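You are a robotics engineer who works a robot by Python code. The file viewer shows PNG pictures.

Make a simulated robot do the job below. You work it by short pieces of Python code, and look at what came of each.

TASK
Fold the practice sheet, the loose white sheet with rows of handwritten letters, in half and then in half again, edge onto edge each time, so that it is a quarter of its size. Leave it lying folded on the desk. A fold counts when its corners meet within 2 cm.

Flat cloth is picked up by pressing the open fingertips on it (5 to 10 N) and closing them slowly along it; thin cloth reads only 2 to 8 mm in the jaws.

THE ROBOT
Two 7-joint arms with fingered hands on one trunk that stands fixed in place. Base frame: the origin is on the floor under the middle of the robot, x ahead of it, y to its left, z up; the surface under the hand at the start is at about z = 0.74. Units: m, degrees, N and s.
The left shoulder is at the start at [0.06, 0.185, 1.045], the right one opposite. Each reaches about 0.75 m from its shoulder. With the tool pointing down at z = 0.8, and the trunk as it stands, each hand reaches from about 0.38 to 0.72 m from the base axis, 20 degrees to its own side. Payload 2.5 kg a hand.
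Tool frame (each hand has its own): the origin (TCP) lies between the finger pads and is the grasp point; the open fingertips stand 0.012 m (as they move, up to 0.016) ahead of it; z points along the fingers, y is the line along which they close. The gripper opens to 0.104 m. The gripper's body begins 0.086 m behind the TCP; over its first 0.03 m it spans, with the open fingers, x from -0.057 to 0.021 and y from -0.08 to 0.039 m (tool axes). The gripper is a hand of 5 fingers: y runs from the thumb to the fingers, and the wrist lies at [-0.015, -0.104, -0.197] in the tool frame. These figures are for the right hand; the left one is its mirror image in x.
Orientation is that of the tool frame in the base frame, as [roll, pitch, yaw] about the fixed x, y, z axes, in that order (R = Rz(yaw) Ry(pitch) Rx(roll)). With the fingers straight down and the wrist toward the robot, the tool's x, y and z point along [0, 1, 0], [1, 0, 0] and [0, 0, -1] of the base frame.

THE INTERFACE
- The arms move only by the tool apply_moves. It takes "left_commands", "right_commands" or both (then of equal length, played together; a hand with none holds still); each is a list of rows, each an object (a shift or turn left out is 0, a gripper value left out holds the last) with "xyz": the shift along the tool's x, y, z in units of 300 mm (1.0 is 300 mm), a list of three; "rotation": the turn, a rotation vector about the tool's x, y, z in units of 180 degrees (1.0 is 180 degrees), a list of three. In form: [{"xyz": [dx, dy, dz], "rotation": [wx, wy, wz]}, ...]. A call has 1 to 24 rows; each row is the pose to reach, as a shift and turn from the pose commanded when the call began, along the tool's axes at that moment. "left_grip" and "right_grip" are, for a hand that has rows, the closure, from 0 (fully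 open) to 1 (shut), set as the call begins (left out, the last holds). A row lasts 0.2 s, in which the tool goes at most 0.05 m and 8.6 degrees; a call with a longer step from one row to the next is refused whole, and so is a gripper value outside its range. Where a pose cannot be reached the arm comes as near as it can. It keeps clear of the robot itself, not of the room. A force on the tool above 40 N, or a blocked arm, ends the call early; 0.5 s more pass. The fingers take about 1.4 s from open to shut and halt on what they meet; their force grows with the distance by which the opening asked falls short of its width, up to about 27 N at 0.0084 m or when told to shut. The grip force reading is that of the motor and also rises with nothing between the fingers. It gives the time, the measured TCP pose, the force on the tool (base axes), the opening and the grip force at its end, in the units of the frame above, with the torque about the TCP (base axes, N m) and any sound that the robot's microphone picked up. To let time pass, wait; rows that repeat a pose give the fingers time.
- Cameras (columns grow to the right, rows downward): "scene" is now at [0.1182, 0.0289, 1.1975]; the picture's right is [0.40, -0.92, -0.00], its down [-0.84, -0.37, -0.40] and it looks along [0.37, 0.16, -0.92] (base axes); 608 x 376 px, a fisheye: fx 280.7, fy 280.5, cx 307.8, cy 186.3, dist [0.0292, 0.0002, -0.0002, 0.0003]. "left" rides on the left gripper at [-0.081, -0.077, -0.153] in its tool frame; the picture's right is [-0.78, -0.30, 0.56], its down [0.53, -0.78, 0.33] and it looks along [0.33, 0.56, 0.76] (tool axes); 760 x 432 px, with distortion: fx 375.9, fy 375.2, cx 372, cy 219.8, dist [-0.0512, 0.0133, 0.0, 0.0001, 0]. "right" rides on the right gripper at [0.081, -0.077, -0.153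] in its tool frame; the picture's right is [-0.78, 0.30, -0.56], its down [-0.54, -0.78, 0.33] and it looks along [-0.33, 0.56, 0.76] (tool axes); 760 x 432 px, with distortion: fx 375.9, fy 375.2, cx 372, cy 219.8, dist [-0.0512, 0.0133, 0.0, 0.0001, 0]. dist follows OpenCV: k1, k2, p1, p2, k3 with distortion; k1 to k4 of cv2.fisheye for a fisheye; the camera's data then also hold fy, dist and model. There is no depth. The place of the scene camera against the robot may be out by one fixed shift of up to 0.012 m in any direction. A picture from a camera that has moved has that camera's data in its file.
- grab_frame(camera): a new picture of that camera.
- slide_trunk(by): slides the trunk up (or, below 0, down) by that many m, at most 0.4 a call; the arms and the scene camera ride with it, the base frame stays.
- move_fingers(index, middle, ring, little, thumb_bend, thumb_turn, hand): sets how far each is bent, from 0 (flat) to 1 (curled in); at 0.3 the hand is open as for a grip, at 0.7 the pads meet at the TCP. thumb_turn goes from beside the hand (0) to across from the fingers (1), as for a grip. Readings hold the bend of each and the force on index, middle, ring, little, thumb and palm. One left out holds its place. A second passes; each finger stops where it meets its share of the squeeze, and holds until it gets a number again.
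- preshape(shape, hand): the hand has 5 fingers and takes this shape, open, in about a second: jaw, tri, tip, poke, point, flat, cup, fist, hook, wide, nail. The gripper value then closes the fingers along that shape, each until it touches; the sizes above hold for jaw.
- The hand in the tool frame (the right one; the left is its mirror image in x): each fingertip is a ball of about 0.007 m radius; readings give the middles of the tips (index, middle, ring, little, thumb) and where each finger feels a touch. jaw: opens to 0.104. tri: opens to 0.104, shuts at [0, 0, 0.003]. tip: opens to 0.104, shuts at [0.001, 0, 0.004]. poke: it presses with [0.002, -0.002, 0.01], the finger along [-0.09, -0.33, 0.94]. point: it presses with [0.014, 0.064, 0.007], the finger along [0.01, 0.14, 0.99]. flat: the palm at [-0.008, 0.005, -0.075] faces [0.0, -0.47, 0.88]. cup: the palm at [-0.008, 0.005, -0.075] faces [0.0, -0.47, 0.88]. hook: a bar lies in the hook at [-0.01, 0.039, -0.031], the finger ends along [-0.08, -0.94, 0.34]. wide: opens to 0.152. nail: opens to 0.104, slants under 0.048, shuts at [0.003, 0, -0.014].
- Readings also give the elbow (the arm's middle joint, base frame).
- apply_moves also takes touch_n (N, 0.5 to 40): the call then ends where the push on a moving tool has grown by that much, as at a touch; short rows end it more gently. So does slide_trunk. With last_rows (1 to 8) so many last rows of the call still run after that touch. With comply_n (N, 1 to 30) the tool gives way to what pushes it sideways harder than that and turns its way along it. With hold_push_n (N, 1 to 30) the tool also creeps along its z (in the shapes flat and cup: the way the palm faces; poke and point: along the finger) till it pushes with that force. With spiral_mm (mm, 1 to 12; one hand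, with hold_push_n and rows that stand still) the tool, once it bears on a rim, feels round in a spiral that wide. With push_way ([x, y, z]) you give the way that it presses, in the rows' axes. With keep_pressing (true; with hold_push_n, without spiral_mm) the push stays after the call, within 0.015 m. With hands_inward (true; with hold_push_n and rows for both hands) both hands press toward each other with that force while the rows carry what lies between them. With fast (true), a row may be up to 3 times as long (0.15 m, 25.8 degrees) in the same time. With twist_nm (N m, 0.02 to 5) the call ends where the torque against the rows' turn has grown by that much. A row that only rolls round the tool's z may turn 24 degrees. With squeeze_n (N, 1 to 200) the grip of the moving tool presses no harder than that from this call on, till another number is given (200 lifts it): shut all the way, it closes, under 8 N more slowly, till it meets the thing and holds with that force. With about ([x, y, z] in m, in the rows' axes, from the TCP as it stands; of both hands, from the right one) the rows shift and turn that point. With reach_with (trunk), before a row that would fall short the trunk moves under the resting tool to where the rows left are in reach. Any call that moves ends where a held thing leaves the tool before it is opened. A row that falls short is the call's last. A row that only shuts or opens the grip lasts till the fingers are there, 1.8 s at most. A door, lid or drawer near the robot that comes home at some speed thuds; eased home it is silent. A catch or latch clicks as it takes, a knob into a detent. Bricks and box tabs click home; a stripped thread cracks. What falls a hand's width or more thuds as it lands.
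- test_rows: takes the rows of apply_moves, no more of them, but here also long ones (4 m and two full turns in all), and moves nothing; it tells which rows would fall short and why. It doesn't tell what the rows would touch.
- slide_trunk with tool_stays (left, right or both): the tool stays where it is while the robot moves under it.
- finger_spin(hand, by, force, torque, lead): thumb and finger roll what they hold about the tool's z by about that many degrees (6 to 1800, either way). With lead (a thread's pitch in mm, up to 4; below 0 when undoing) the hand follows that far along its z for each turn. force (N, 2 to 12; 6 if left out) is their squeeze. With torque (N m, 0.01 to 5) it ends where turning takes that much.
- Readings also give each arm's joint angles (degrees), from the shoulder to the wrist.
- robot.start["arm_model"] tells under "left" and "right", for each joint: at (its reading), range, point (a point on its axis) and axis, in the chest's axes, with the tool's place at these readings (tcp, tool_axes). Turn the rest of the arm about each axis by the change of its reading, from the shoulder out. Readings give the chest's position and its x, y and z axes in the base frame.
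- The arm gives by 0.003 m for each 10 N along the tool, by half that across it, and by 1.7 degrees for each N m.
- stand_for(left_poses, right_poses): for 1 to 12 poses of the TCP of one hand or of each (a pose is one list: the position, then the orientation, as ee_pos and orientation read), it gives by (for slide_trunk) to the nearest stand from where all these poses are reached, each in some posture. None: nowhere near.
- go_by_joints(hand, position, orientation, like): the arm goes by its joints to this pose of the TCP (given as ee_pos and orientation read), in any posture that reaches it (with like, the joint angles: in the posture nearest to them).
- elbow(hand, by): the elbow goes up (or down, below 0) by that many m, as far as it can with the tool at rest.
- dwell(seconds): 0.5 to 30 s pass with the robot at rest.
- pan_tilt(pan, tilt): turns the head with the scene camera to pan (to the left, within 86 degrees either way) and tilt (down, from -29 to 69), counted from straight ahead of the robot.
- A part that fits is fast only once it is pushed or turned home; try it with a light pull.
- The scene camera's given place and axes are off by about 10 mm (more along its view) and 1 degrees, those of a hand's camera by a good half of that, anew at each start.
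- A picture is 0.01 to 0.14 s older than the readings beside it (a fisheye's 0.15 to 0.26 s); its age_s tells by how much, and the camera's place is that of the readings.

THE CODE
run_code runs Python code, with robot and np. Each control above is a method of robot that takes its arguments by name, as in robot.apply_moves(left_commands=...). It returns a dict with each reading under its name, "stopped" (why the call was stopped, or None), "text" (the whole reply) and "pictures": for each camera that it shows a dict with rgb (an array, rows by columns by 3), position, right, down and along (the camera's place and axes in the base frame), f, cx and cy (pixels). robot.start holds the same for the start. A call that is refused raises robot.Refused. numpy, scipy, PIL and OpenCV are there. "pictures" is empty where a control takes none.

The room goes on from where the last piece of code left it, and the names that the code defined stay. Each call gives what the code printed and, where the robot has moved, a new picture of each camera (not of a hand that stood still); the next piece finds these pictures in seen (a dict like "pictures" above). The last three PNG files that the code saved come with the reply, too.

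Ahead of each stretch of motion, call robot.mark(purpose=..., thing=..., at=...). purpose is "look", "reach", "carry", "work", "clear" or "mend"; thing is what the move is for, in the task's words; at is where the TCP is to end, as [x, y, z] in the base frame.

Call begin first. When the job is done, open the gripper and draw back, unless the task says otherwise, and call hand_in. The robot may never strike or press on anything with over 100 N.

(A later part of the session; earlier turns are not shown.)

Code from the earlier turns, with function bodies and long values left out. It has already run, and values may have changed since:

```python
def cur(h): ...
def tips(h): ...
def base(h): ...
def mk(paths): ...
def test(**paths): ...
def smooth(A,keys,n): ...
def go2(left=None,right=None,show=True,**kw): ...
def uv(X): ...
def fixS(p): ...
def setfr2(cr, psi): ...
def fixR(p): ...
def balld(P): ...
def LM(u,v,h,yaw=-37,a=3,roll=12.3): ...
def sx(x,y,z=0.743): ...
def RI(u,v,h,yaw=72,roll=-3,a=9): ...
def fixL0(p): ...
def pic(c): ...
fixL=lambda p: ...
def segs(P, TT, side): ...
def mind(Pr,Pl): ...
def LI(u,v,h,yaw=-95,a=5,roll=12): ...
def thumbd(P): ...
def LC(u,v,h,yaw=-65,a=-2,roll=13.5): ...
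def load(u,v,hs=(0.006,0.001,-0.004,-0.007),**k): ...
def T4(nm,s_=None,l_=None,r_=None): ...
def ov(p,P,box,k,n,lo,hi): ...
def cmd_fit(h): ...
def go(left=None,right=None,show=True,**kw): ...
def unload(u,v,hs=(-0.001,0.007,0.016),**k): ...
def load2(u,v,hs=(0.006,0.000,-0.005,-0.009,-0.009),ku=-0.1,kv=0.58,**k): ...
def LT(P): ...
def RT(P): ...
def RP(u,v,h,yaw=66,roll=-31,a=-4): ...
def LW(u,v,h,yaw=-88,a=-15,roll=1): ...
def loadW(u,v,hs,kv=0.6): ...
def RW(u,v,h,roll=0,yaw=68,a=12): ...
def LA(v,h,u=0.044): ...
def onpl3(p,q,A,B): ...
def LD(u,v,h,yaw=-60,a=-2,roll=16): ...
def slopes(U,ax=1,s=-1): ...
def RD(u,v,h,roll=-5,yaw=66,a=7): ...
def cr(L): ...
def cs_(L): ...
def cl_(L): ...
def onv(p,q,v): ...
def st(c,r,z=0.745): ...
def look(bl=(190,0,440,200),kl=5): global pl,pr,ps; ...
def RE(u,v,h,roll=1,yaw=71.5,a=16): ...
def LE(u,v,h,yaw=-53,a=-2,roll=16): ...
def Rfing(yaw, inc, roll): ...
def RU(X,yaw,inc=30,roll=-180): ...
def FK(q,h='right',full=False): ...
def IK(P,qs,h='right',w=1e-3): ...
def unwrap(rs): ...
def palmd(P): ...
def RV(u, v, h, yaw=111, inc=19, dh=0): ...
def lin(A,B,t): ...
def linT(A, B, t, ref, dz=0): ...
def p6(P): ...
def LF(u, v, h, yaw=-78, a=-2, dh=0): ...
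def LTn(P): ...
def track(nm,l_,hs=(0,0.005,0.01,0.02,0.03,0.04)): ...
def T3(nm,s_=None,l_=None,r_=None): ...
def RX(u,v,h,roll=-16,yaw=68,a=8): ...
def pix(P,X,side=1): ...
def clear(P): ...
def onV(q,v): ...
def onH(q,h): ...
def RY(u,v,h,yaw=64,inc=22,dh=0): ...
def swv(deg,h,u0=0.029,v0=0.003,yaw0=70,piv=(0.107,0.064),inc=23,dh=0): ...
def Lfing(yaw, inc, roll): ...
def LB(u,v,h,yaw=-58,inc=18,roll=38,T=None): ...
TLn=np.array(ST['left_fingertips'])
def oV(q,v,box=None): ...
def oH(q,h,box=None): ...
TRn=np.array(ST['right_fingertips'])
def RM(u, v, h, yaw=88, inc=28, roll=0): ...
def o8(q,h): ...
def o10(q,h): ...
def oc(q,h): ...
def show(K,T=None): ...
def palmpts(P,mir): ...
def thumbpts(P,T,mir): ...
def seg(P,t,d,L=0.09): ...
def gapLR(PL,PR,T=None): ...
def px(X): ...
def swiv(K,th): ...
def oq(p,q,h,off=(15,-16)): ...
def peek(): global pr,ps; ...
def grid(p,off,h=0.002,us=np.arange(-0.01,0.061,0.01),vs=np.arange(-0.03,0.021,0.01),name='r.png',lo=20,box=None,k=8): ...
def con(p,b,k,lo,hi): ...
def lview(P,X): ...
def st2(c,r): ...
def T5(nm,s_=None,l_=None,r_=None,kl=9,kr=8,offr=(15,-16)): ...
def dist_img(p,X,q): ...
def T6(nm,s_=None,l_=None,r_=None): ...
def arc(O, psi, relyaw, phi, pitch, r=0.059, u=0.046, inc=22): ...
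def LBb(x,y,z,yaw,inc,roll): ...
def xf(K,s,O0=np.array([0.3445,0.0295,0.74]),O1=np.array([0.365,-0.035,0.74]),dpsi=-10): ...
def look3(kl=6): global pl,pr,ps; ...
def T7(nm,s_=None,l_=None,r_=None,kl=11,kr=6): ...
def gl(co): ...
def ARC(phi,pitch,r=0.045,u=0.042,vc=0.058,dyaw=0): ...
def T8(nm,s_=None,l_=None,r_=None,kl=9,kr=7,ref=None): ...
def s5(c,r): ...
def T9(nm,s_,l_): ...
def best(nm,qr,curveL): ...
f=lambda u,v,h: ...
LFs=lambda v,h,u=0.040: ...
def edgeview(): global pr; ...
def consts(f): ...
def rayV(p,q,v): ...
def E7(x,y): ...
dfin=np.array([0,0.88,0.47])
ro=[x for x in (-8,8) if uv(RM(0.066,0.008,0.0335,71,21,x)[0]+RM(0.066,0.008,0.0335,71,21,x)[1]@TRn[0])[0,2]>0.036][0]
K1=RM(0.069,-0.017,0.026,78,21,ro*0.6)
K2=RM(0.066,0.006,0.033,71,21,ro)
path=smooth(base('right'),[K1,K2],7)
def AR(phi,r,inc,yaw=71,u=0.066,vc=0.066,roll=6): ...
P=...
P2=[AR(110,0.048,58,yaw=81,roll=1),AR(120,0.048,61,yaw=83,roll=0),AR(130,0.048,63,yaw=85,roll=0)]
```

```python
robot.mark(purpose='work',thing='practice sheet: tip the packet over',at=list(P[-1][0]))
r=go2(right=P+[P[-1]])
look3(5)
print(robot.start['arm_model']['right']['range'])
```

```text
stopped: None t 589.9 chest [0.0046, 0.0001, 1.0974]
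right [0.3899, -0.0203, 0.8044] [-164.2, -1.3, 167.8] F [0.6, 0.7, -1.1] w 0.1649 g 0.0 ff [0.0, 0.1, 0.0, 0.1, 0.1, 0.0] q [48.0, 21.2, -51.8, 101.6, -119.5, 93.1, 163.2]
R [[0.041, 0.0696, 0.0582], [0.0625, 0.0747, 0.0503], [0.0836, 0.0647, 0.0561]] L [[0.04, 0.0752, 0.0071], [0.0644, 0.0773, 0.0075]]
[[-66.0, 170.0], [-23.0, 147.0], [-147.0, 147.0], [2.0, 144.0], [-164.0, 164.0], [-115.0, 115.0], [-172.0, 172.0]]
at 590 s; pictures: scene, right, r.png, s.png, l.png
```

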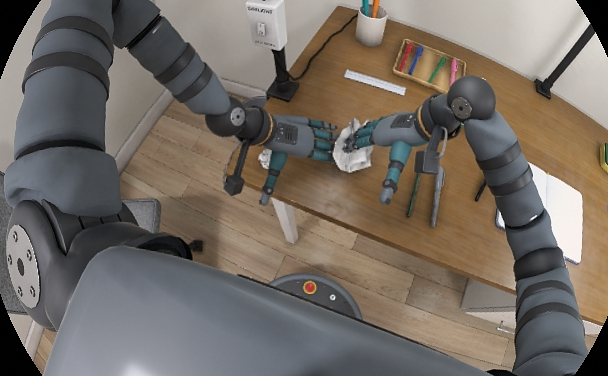

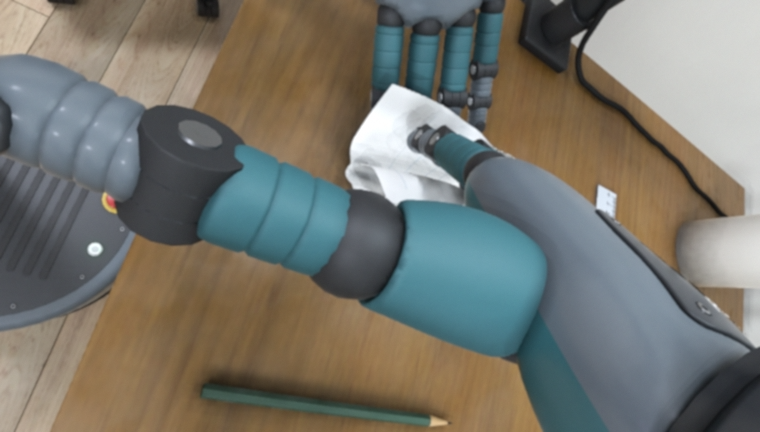

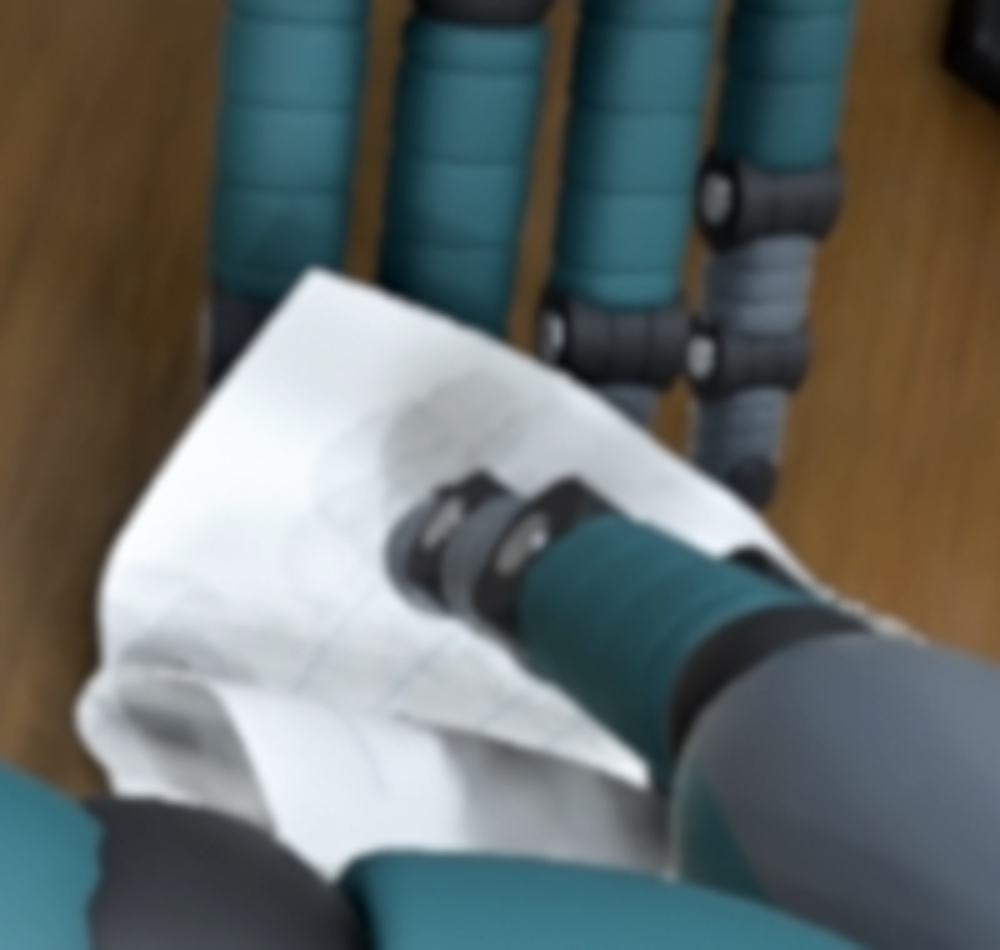

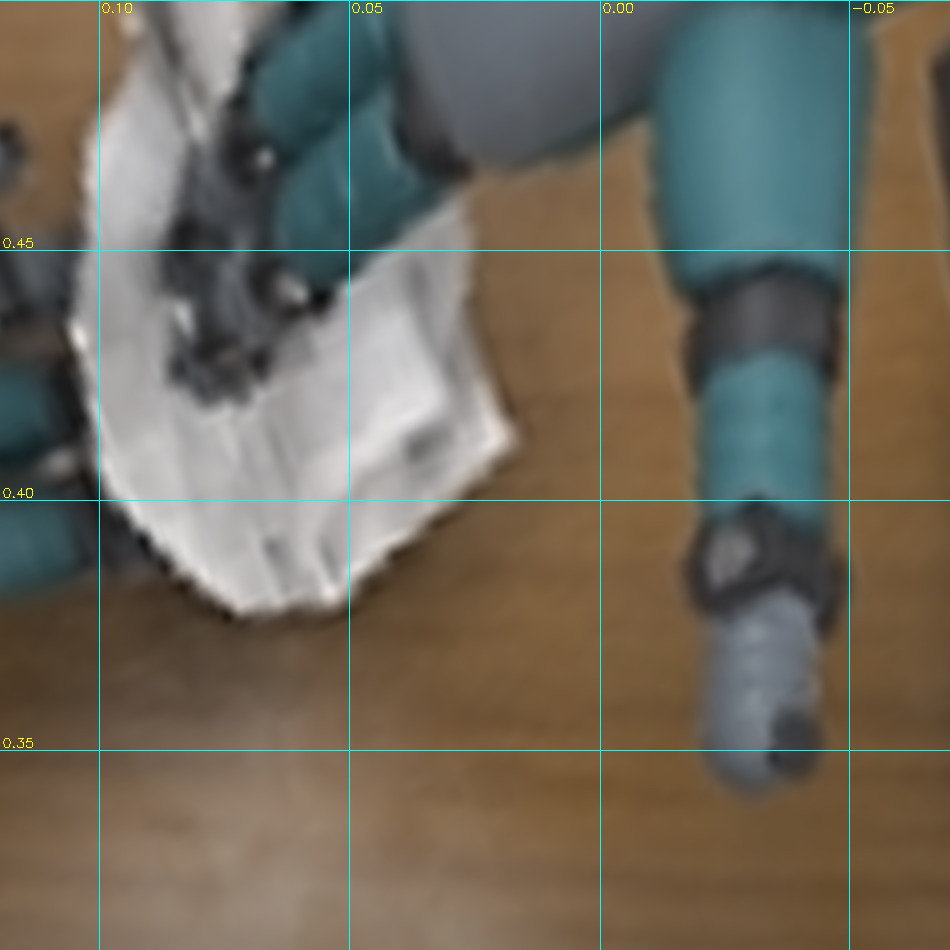

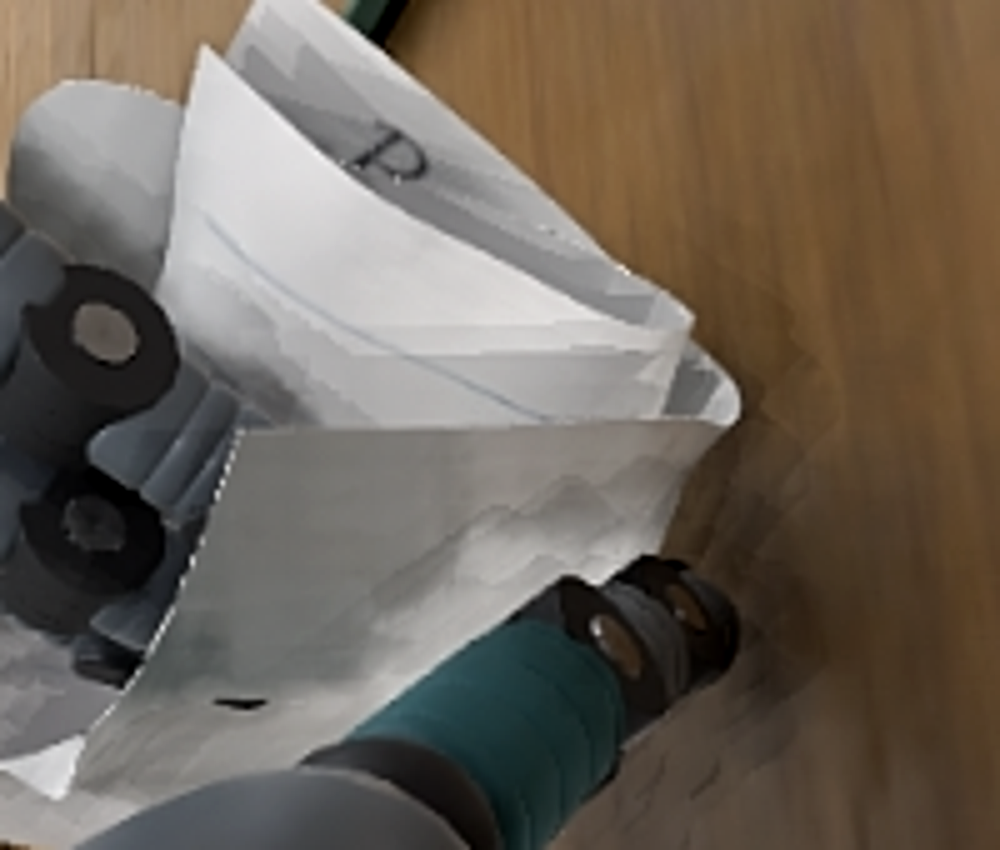

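```python
LP=[LFs(0.085,0.010),LFs(0.105,0.016),LFs(0.130,0.022),LFs(0.153,0.026),LFs(0.170,0.028),LFs(0.177,0.029),LFs(0.178,0.029)]
for K in LP: print(palmd(K))
show(LP[-1],TLn)
P2=[AR(102,0.048,55,yaw=79,roll=2),AR(105,0.048,56,yaw=80,roll=1.5),AR(110,0.048,58,yaw=81,roll=1),AR(116,0.048,60,yaw=82,roll=.5),AR(122,0.048,61,yaw=83,roll=0),AR(127,0.048,62,yaw=84,roll=0),AR(128,0.048,62,yaw=84,roll=0)]
test(left=LP,right=P2)
```

```text
[0.041 0.027]
[0.033 0.025]
[0.025 0.029]
[0.018 0.039]
[0.017 0.049]
[0.019 0.053]
[0.019 0.054]
[[0.04, 0.178, 0.029], [0.0649, 0.1787, 0.029], [0.08, 0.1914, 0.0432], [0.0863, 0.2166, 0.0647], [-0.118, 0.2611, 0.0656]]
every row is in reach
left fingertips at the last pose, as now bent (base frame): [[0.403, 0.179, 0.769], [0.428, 0.18, 0.769], [0.444, 0.192, 0.783], [0.452, 0.217, 0.804], [0.25, 0.272, 0.805]]
right fingertips at the last pose, as now bent (base frame): [[0.402, 0.092, 0.79], [0.423, 0.097, 0.781], [0.444, 0.088, 0.789], [0.465, 0.077, 0.81], [0.296, 0.007, 0.907]]
at 590 s; pictures: scene
```

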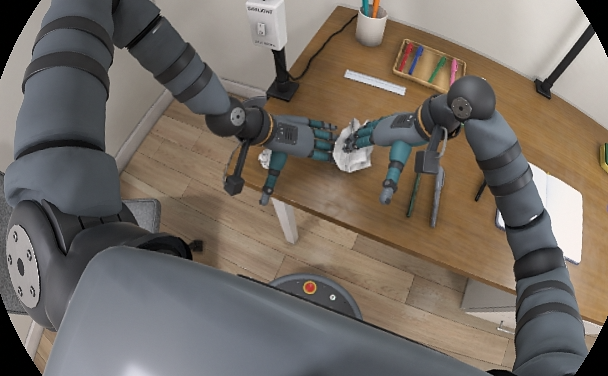

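```python
LP=[LFs(0.085,0.011),LFs(0.105,0.019),LFs(0.130,0.026),LFs(0.153,0.030),LFs(0.170,0.032),LFs(0.177,0.032),LFs(0.178,0.032)]
robot.mark(purpose='work',thing='practice sheet: tip the packet over',at=list(P2[-1][0]))
r=go2(left=LP,right=P2)
XR=(0.31,0.53); YR=(-0.01,0.20)
look3(5)
```

```text
stopped: None t 592.3 chest [0.0037, 0.0027, 1.0983]
left [0.3862, 0.2794, 0.7592] [-175.2, -19.8, 18.9] F [0.5, 0.0, 1.3] w 0.1677 g 0.1 ff [0.1, 0.0, 0.0, 0.0, 0.1, 0.1] q [-51.0, 115.6, 5.0, 113.6, -42.8, 3.3, 91.6]
right [0.4022, -0.0, 0.8076] [-156.3, -0.3, 174.3] F [0.4, -1.2, 0.6] w 0.1649 g 0.0 ff [0.0, 0.0, 0.0, 0.0, 0.0, 0.0] q [55.1, 12.6, -57.5, 91.6, -120.8, 98.0, 159.3]
R [[0.0416, 0.0886, 0.0486], [0.0625, 0.095, 0.0399], [0.0845, 0.0884, 0.0469]] L [[0.0389, 0.1778, 0.032], [0.063, 0.1802, 0.0314]]
at 592 s; pictures: scene, right, left, r.png, s.png, l.png
```

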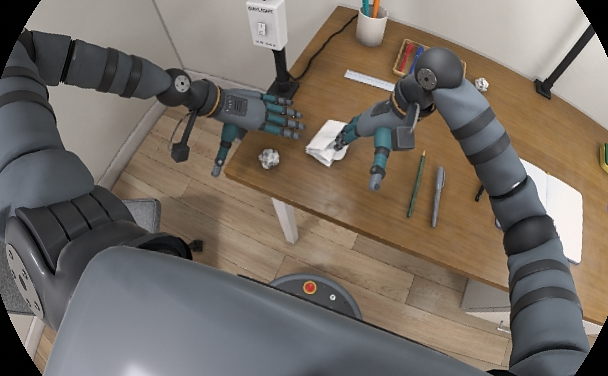

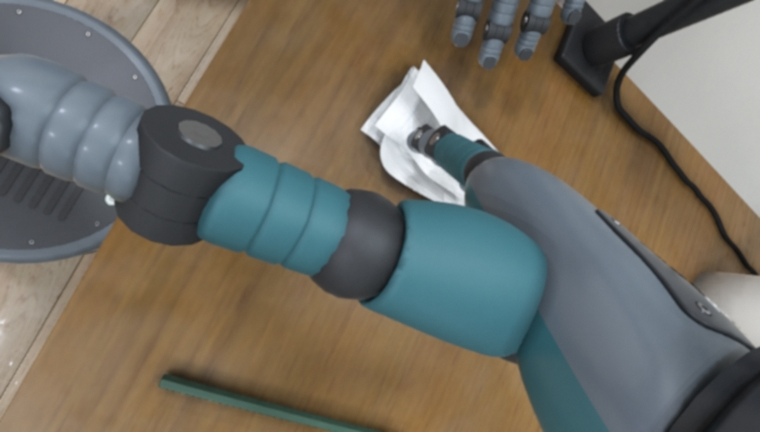

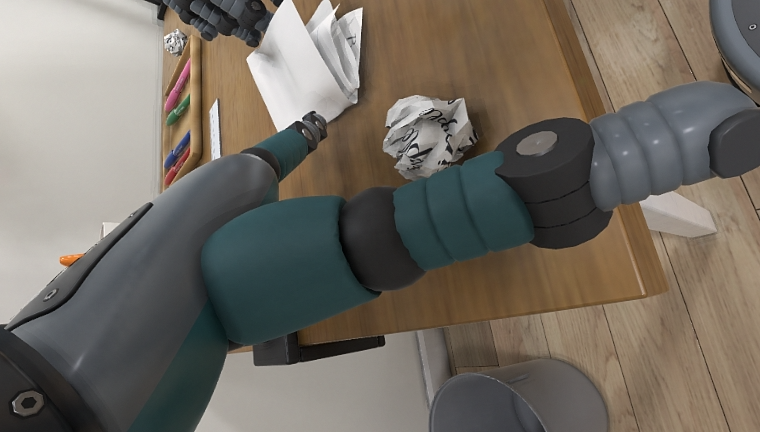

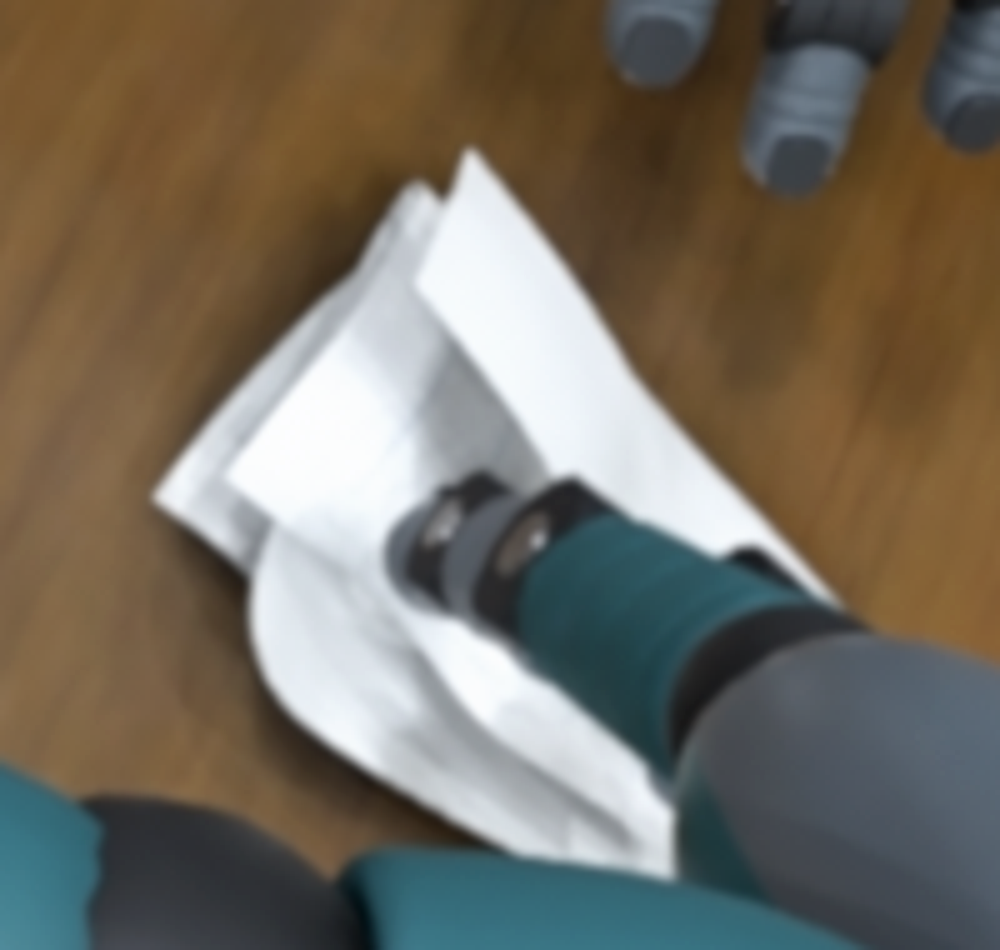

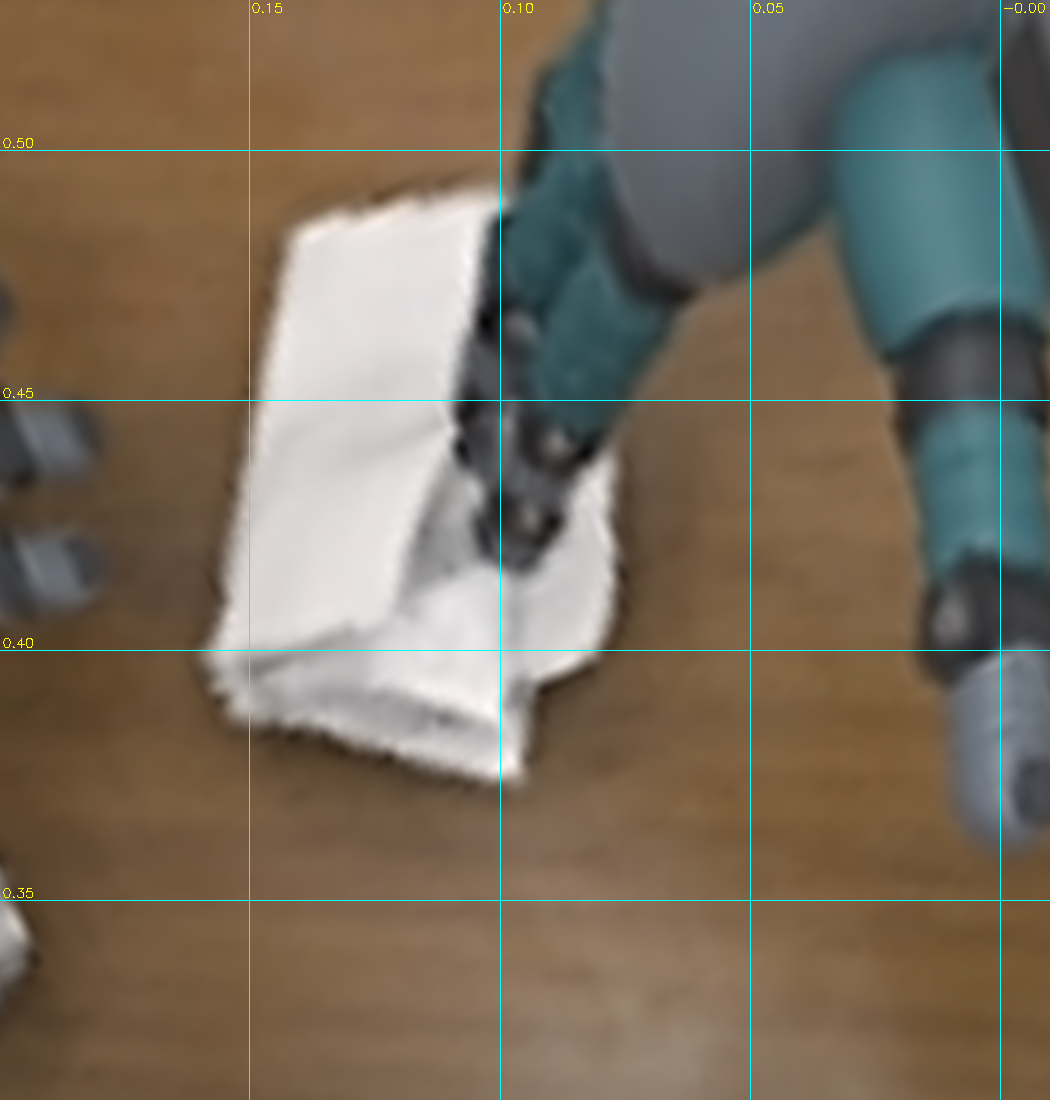

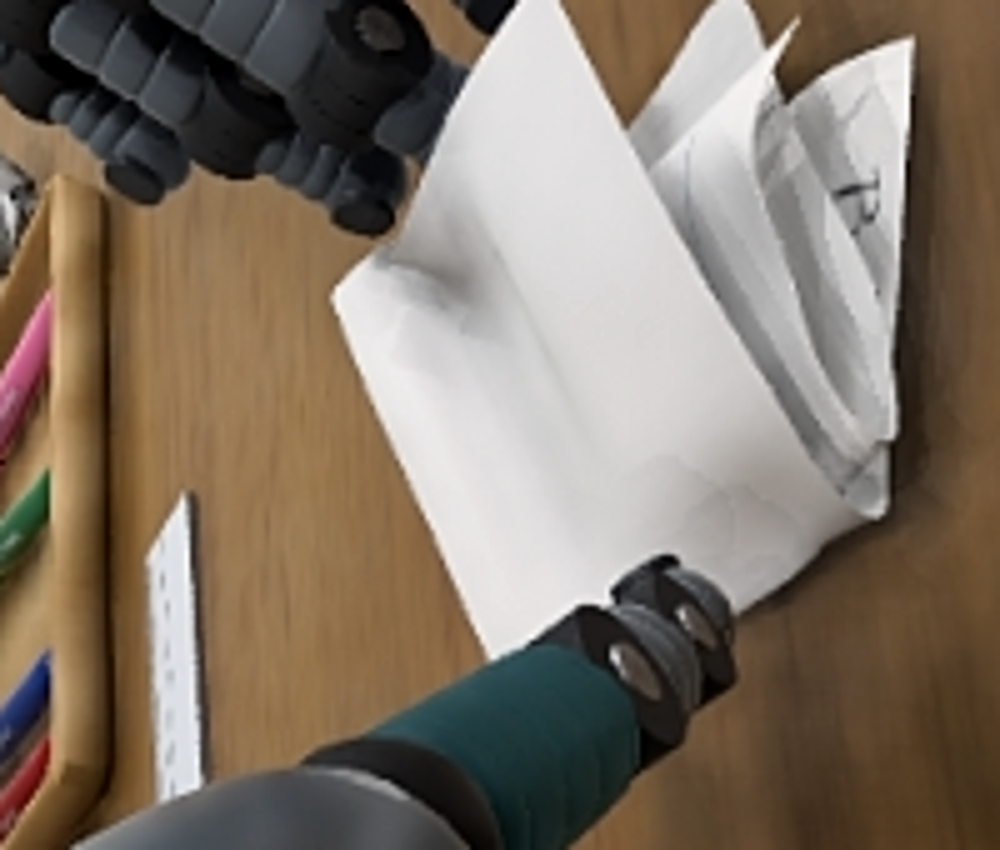

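```python
def W2(x,y): return np.ravel(uv(np.array([x,y,0.74])))[:2]
def LFb(x,y,h,yaw,a=-5,dh=0):
    u_,v_=W2(x,y); return LF(u_,v_,h,yaw,a,dh)
K=LFb(0.433,0.164,0.0078,-80); print((K[0]+(K[1]@np.array(TLn)[:3].T).T).round(4))
K=LFb(0.433,0.055,0.0078,-70); print((K[0]+(K[1]@np.array(TLn)[:3].T).T).round(4))
LP=[LFb(0.412,0.179,0.027,-74),LFb(0.424,0.175,0.018,-77),LFb(0.432,0.169,0.011,-79.5),LFb(0.433,0.163,0.0082,-80),LFb(0.433,0.155,0.0078,-80),LFb(0.433,0.142,0.0078,-79),LFb(0.433,0.126,0.0078,-77.5),LFb(0.433,0.108,0.0078,-75.5),LFb(0.433,0.090,0.0078,-73.5),LFb(0.433,0.075,0.0078,-72),LFb(0.433,0.064,0.0078,-70.7),LFb(0.433,0.057,0.0078,-70),LFb(0.433,0.055,0.0078,-70)]
print([palmd(K).min() for K in LP])
def RMb(x,y,h,yaw,inc,roll):
    u_,v_=W2(x,y); return RM(u_,v_,h,yaw,inc,roll)
RK=[RMb(0.432,0.045,0.044,78,45,3),RMb(0.445,-0.028,0.036,70,22,8)]
RP_=smooth(base('right'),RK,len(LP))
for K in RP_: show(K)
test(left=LP,right=RP_)
```

```text
[[0.433  0.164  0.7478]
 [0.4575 0.1595 0.7478]
 [0.475  0.1688 0.762 ]]
[[0.433  0.055  0.7478]
 [0.4579 0.0549 0.7478]
 [0.4735 0.067  0.762 ]]
[np.float64(0.024), np.float64(0.029), np.float64(0.035), np.float64(0.03), np.float64(0.024), np.float64(0.014), np.float64(0.005), np.float64(0.005), np.float64(0.014), np.float64(0.026), np.float64(0.037), np.float64(0.043), np.float64(0.045)]
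[[0.0437, 0.083, 0.0501], [0.067, 0.0896, 0.0414], [0.0873, 0.0817, 0.0488], [0.1075, 0.0695, 0.0705], [-0.0588, -0.0097, 0.1638]]
[[0.0449, 0.0757, 0.0505], [0.0683, 0.0821, 0.042], [0.0884, 0.0735, 0.0491], [0.1083, 0.0599, 0.0702], [-0.0596, -0.0197, 0.1601]]
[[0.0463, 0.067, 0.0509], [0.0699, 0.0732, 0.0428], [0.0897, 0.0638, 0.0493], [0.1093, 0.0486, 0.0697], [-0.0607, -0.0312, 0.1555]]
[[0.048, 0.0571, 0.0512], [0.0718, 0.0631, 0.0434], [0.0913, 0.0527, 0.0494], [0.1104, 0.0358, 0.0689], [-0.0618, -0.0438, 0.1501]]
[[0.05, 0.0463, 0.0513], [0.0739, 0.0521, 0.0439], [0.0931, 0.0408, 0.0492], [0.1117, 0.0221, 0.0676], [-0.0629, -0.0572, 0.1438]]
[[0.0522, 0.0351, 0.051], [0.0763, 0.0407, 0.044], [0.0952, 0.0284, 0.0485], [0.1131, 0.008, 0.0656], [-0.0641, -0.0706, 0.1365]]
[[0.0546, 0.0239, 0.0502], [0.079, 0.0291, 0.0436], [0.0974, 0.016, 0.0474], [0.1147, -0.0061, 0.0631], [-0.0651, -0.0837, 0.1283]]
[[0.0572, 0.0128, 0.049], [0.0817, 0.0177, 0.0428], [0.0997, 0.0038, 0.0457], [0.1162, -0.0197, 0.0599], [-0.0661, -0.096, 0.1196]]
[[0.0597, 0.0021, 0.0474], [0.0843, 0.0067, 0.0416], [0.1019, -0.0079, 0.0437], [0.1177, -0.0327, 0.0565], [-0.0669, -0.1073, 0.1107]]
[[0.062, -0.0079, 0.0457], [0.0868, -0.0036, 0.0402], [0.104, -0.0187, 0.0415], [0.1191, -0.0447, 0.0528], [-0.0677, -0.1174, 0.1022]]
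[[0.0641, -0.017, 0.0439], [0.089, -0.013, 0.0387], [0.1058, -0.0286, 0.0393], [0.1203, -0.0555, 0.0492], [-0.0683, -0.1262, 0.0943]]
[[0.0659, -0.025, 0.0423], [0.0909, -0.0213, 0.0373], [0.1074, -0.0372, 0.0371], [0.1212, -0.0648, 0.0459], [-0.0689, -0.1336, 0.0874]]
[[0.0673, -0.0316, 0.0408], [0.0924, -0.0282, 0.036], [0.1086, -0.0444, 0.0353], [0.122, -0.0725, 0.0431], [-0.0693, -0.1396, 0.0817]]
left hand would fall short: row 10, 11, 12, 13 (row 10: joint 1, 2 at its end (1 is at the shoulder); short by 0.007 m and 1.0 degrees; another posture of the arm reaches the last pose; with reach_with the robot looks for a place from which the rows are in reach)
left fingertips at the last pose, as now bent (base frame): [[0.432, 0.053, 0.749], [0.458, 0.055, 0.749], [0.473, 0.067, 0.762], [0.48, 0.092, 0.784], [0.278, 0.143, 0.784]]
right fingertips at the last pose, as now bent (base frame): [[0.42, -0.03, 0.781], [0.444, -0.028, 0.776], [0.46, -0.046, 0.775], [0.473, -0.074, 0.783], [0.278, -0.131, 0.822]]
at 592 s; pictures: scene
```

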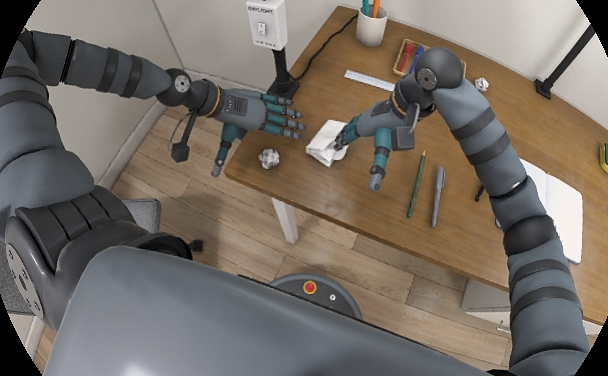

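```python
import io,contextlib
def tt(**paths):
    t=robot.test_rows(**mk(paths))['text']; return t.split('\n')[0][:200]
for a in (-5,0,5,10):
  for yaw in (-70,-62,-55):
    Ks=[LFb(0.433,y,0.0078,yaw,a) for y in (0.16,0.14,0.125,0.11,0.095,0.075,0.055)]
    d=Ks[0][1]@dfin
    T=(Ks[-1][0]+(Ks[-1][1]@np.array(TLn)[:2].T).T)
    print(a,yaw,'inc',np.degrees(np.arcsin(-d[2])).round(0),'line',np.degrees(np.arctan2(T[1,1]-T[0,1],T[1,0]-T[0,0])).round(0),'ball',min(palmd(K).min() for K in Ks),tt(left=Ks))
```

```text
-5 -70 inc 31.0 line -0.0 ball 0.007 left hand would fall short: row 6, 7 (row 6: joint 1, 2 at its end (1 is at the shoulder); short by 0.006 m and 0.0 degrees; another posture of the arm reaches the last pose; with reach_with the robot
-5 -62 inc 31.0 line 8.0 ball 0.01 left hand would fall short: row 6, 7 (row 6: joint 1, 2 at its end (1 is at the shoulder); short by 0.011 m and 0.0 degrees; another posture of the arm reaches the last pose; with reach_with the robot
-5 -55 inc 31.0 line 15.0 ball 0.013 left hand would fall short: row 6, 7 (row 6: joint 1, 2 at its end (1 is at the shoulder); short by 0.022 m and 0.0 degrees; another posture of the arm reaches the last pose; with reach_with the robot
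0 -70 inc 27.0 line -2.0 ball -0.001 left hand would fall short: row 4, 5, 6, 7 (row 4: joint 1, 2 at its end (1 is at the shoulder); short by 0.015 m and 0.0 degrees; another posture of the arm reaches the last pose; with reach_with the
0 -62 inc 27.0 line 6.0 ball 0.002 left hand would fall short: row 5, 6, 7 (row 5: joint 1, 2 at its end (1 is at the shoulder); short by 0.016 m and 0.0 degrees; another posture of the arm reaches the last pose; with reach_with the ro
0 -55 inc 27.0 line 13.0 ball 0.004 left hand would fall short: row 4, 5, 6, 7 (row 4: joint 1, 2 at its end (1 is at the shoulder); short by 0.008 m and 0.0 degrees; another posture of the arm reaches the last pose; with reach_with the
5 -70 inc 22.0 line -3.0 ball -0.01 left hand would fall short: row 1, 2, 3, 4, 5, 6, 7 (row 1: joint 1 at its end (1 is at the shoulder); short by 0.026 m and 5.0 degrees; another posture of the arm reaches the last pose; with reach_wi
5 -62 inc 22.0 line 5.0 ball -0.007 left hand would fall short: row 1, 2, 3, 4, 5, 6, 7 (row 1: joint 1 at its end (1 is at the shoulder); short by 0.007 m and 2.0 degrees; another posture of the arm reaches the last pose; with reach_wi
5 -55 inc 22.0 line 12.0 ball -0.004 left hand would fall short: row 1, 2, 3, 4, 5, 6, 7 (row 1: joint 1 at its end (1 is at the shoulder); short by 0.005 m and 1.0 degrees; another posture of the arm reaches the last pose; with reach_wi
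10 -70 inc 18.0 line -5.0 ball -0.019 left hand would fall short: row 1, 2, 3, 4, 5, 6, 7 (row 1: joint 1 at its end (1 is at the shoulder); short by 0.041 m and 10.0 degrees; another posture of the arm reaches the last pose; with reach_w
10 -62 inc 18.0 line 3.0 ball -0.015 left hand would fall short: row 1, 2, 3, 4, 5, 6, 7 (row 1: joint 1 at its end (1 is at the shoulder); short by 0.019 m and 5.0 degrees; another posture of the arm reaches the last pose; with reach_wi
10 -55 inc 18.0 line 10.0 ball -0.014 left hand would fall short: row 1, 2, 3, 4, 5, 6, 7 (row 1: joint 1 at its end (1 is at the shoulder); short by 0.018 m and 5.0 degrees; another posture of the arm reaches the last pose; with reach_wi
at 592 s; pictures: scene
```

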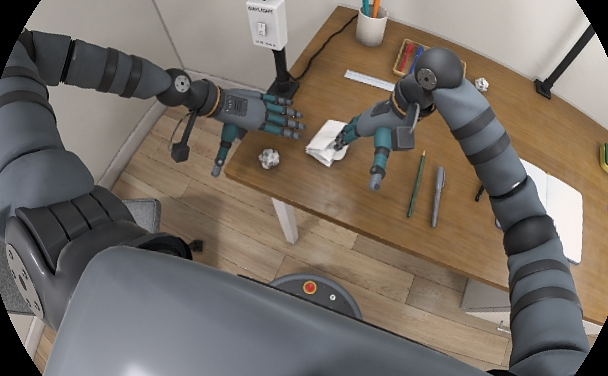

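```python
for a in (-9,-13,-18):
  for yaw in (-78,-72,-66):
    Ks=[LFb(0.433,y,0.0078,yaw,a) for y in (0.16,0.14,0.125,0.11,0.095,0.075,0.055)]
    d=Ks[0][1]@dfin
    T=(Ks[-1][0]+(Ks[-1][1]@np.array(TLn)[:2].T).T)
    print(a,yaw,'inc',np.degrees(np.arcsin(-d[2])).round(0),'line',np.degrees(np.arctan2(T[1,1]-T[0,1],T[1,0]-T[0,0])).round(0),'ball',min(palmd(K).min() for K in Ks),tt(left=Ks)[:130])
```

```text
-9 -78 inc 34.0 line -7.0 ball 0.01 left hand would fall short: row 7 (row 7: joint 1, 2 at its end (1 is at the shoulder); short by 0.015 m and 0.0 degrees; another 
-9 -72 inc 34.0 line -1.0 ball 0.012 left hand would fall short: row 7 (row 7: joint 1, 2 at its end (1 is at the shoulder); short by 0.015 m and 0.0 degrees; another 
-9 -66 inc 34.0 line 5.0 ball 0.014 left hand would fall short: row 7 (row 7: joint 1, 2 at its end (1 is at the shoulder); short by 0.02 m and 0.0 degrees; another p
-13 -78 inc 37.0 line -5.0 ball 0.015 left hand would fall short: row 7 (row 7: joint 1, 2 at its end (1 is at the shoulder); short by 0.01 m and 0.0 degrees; another p
-13 -72 inc 37.0 line 1.0 ball 0.018 left hand would fall short: row 7 (row 7: joint 1, 2 at its end (1 is at the shoulder); short by 0.011 m and 0.0 degrees; another 
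-13 -66 inc 37.0 line 7.0 ball 0.02 left hand would fall short: row 7 (row 7: joint 1, 2 at its end (1 is at the shoulder); short by 0.02 m and 0.0 degrees; another p
-18 -78 inc 41.0 line -3.0 ball 0.022 left hand would fall short: row 7 (row 7: joint 1, 2 at its end (1 is at the shoulder); short by 0.011 m and 0.0 degrees; another 
-18 -72 inc 41.0 line 3.0 ball 0.025 left hand would fall short: row 7 (row 7: joint 1, 2 at its end (1 is at the shoulder); short by 0.017 m and 0.0 degrees; another 
-18 -66 inc 41.0 line 9.0 ball 0.026 left hand would fall short: row 6, 7 (row 6: joint 1, 2 at its end (1 is at the shoulder); short by 0.005 m and 0.0 degrees; anoth
at 592 s; pictures: scene
```

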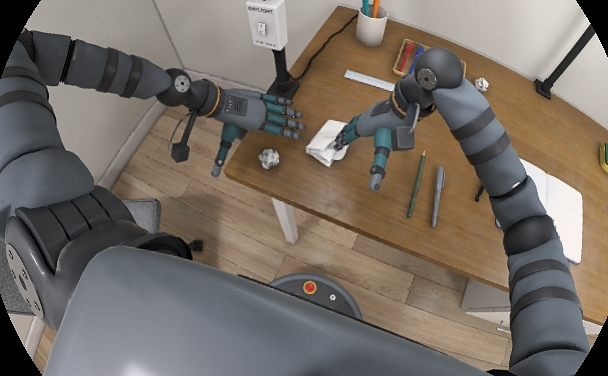

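```python
LP=[LFb(0.412,0.180,0.027,-74,-7),LFb(0.424,0.176,0.019,-78,-10),LFb(0.432,0.170,0.012,-81,-12),LFb(0.433,0.164,0.0085,-82.5,-13),LFb(0.433,0.156,0.0080,-82.5,-13.5),LFb(0.433,0.144,0.008,-81,-14),LFb(0.433,0.130,0.008,-79,-14.5),LFb(0.433,0.114,0.008,-77,-14.5),LFb(0.433,0.099,0.008,-75,-14),LFb(0.433,0.086,0.008,-73.5,-13),LFb(0.433,0.077,0.008,-72.5,-12),LFb(0.433,0.072,0.008,-72,-11),LFb(0.433,0.071,0.008,-72,-11)]
print([float(palmd(K).min()) for K in LP])
RK=[RMb(0.432,0.05,0.045,78,45,3),RMb(0.445,-0.014,0.036,70,22,8)]
RP_=smooth(base('right'),RK,len(LP))
print(tt(left=LP,right=RP_))
robot.mark(purpose='mend',thing='practice sheet: push it back to the right after it slid',at=list(LP[-1][0]))
r=go2(left=LP,right=RP_)
XR=(0.33,0.52); YR=(-0.05,0.14)
look3(5)
```

```text
[0.024, 0.03, 0.036, 0.033, 0.027, 0.02, 0.017, 0.02, 0.028, 0.035, 0.04, 0.042, 0.043]
every row is in reach
stopped: None t 596.1 chest [0.0037, 0.0001, 1.0967]
left [0.4146, 0.1686, 0.7457] [-169.2, -21.8, 17.9] F [-0.1, -0.1, -0.4] w 0.1679 g 0.0 ff [0.1, 0.0, 0.0, 0.0, 0.0, 0.0] q [-65.8, 146.8, 18.5, 117.5, 1.7, -21.1, 73.0]
right [0.3922, -0.0943, 0.7354] [164.2, -7.7, 157.3] F [-0.1, 0.1, -0.4] w 0.1649 g 0.0 ff [0.0, 0.0, 0.0, 0.1, 0.0, 0.1] q [15.0, 41.2, -28.3, 99.1, -94.0, 57.7, 131.6]
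R [[0.0662, -0.0182, 0.0394], [0.0889, -0.0145, 0.0348], [0.107, -0.0304, 0.0337]] L [[0.0748, 0.0673, 0.0087], [0.0991, 0.0712, 0.0079]]
at 596 s; pictures: scene, right, left, r.png, s.png, l.png
```

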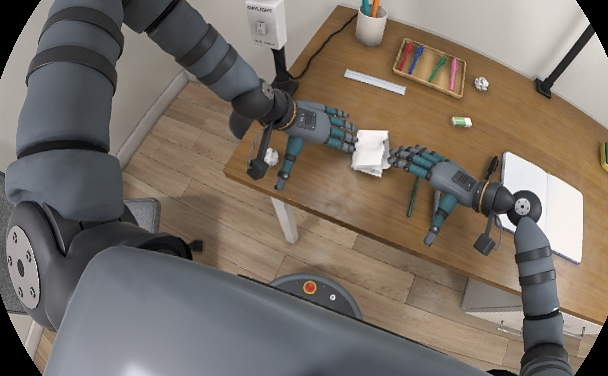

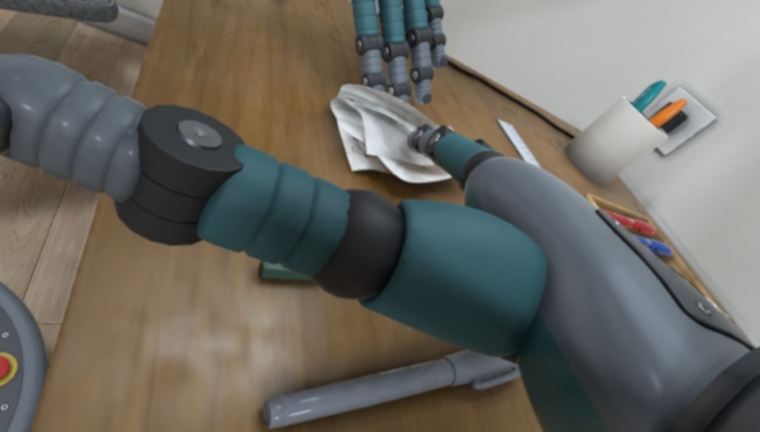

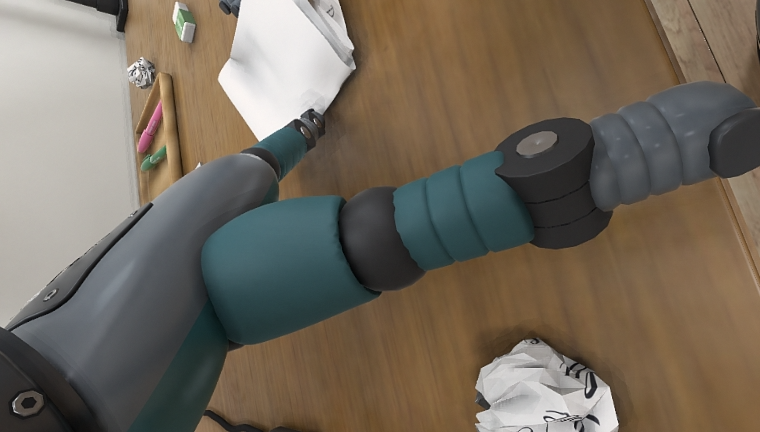

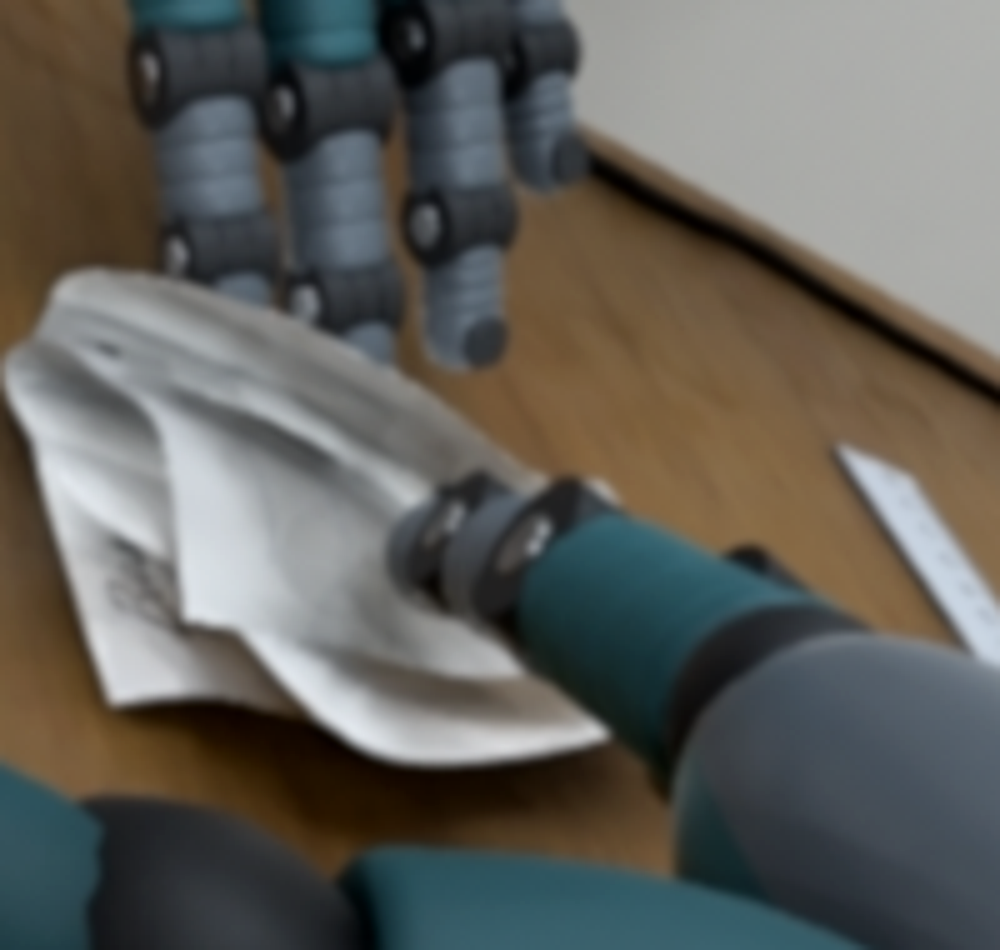

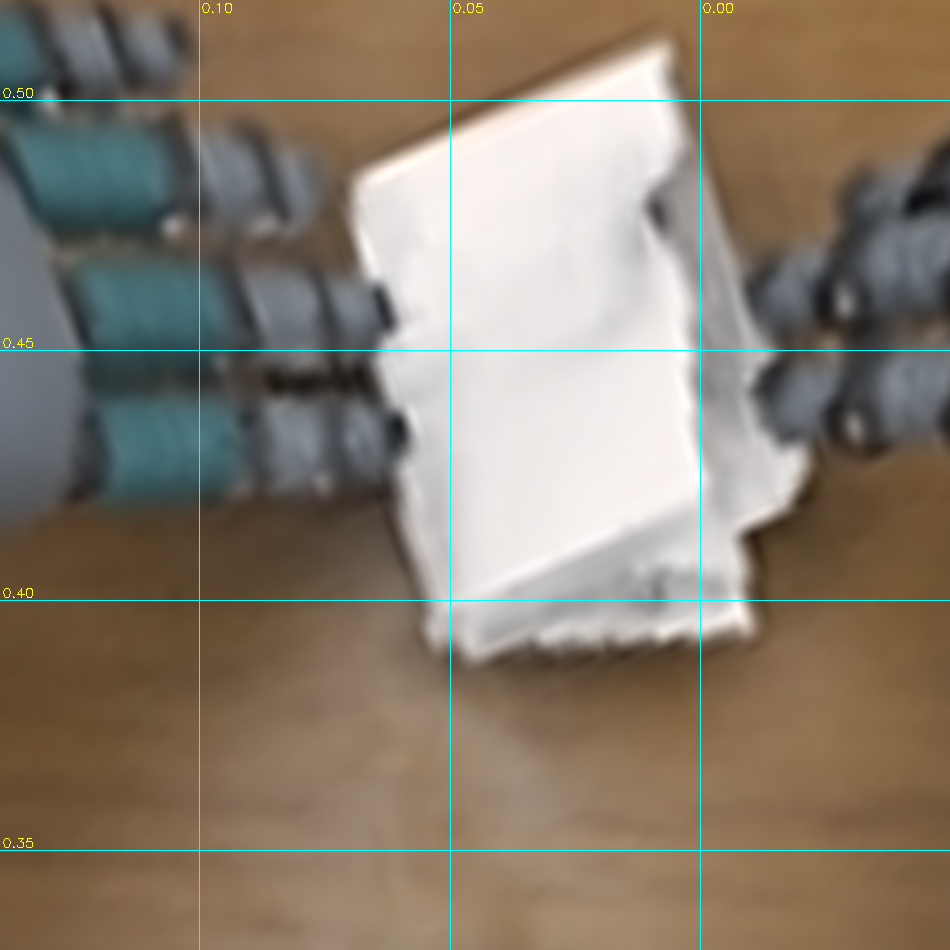

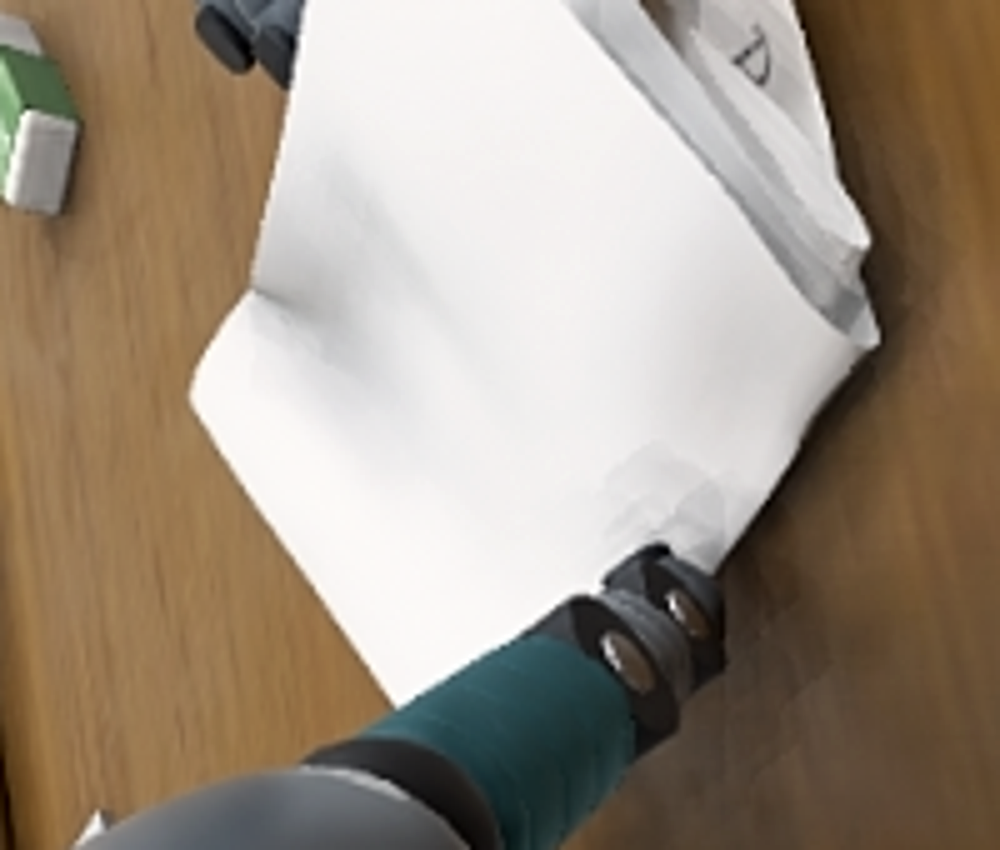

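```python
setfr2([0.3788,-0.0108],3)
print(np.round(uv(tips('left')[:2]),4).tolist(), np.round(uv(tips('right')[:3]),4).tolist())
Y=6
P=[RM(0.066,0.003,0.0345,71+Y*0.6,21,8),RM(0.066,0.013,0.0325,71+Y,21,8),RM(0.066,0.021,0.0318,71+Y,21,8),AR(37,0.0505,21,yaw=71+Y,roll=8),AR(44,0.050,23,yaw=71+Y,roll=7),AR(52,0.0495,26,yaw=71+Y),AR(61,0.049,30,yaw=71+Y),AR(70,0.0485,35,yaw=72+Y),
   AR(78,0.0482,40,yaw=73+Y,roll=5),AR(86,0.048,45,yaw=75+Y,roll=4),AR(94,0.048,50,yaw=77+Y,roll=3),AR(102,0.048,55,yaw=79+Y,roll=2),AR(108,0.048,58,yaw=80+Y,roll=1.5),AR(113,0.048,60,yaw=81+Y,roll=1)]
print(tt(right=P))
PLc=cur('left')
print(gapLR(PLc,P[-1]) if False else '')
# distance right tips to left finger axes
def dLR(PR):
    tl=tips('left')[:3]; d=PLc[1]@dfin; out=[]
    for t in TRn[:3]:
        X=PR[0]+PR[1]@t
        out.append(min(np.linalg.norm(X-(a-d*s)) for a in tl for s in np.linspace(0,0.09,19)))
    return np.round(out,4)
for ph in (113,120,125,130): print(ph,dLR(AR(ph,0.048,62,yaw=82+Y,roll=0)))
```

```text
[[0.0576, 0.0762, 0.0087], [0.0823, 0.0775, 0.0079]] [[0.0402, -0.008, 0.0394], [0.0632, -0.0067, 0.0348], [0.0795, -0.0243, 0.0337]]
every row is in reach

113 [0.0346 0.0255 0.0318]
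120 [0.0293 0.0201 0.0263]
125 [0.0253 0.0161 0.0223]
130 [0.0212 0.012  0.0183]
at 596 s; pictures: scene
```

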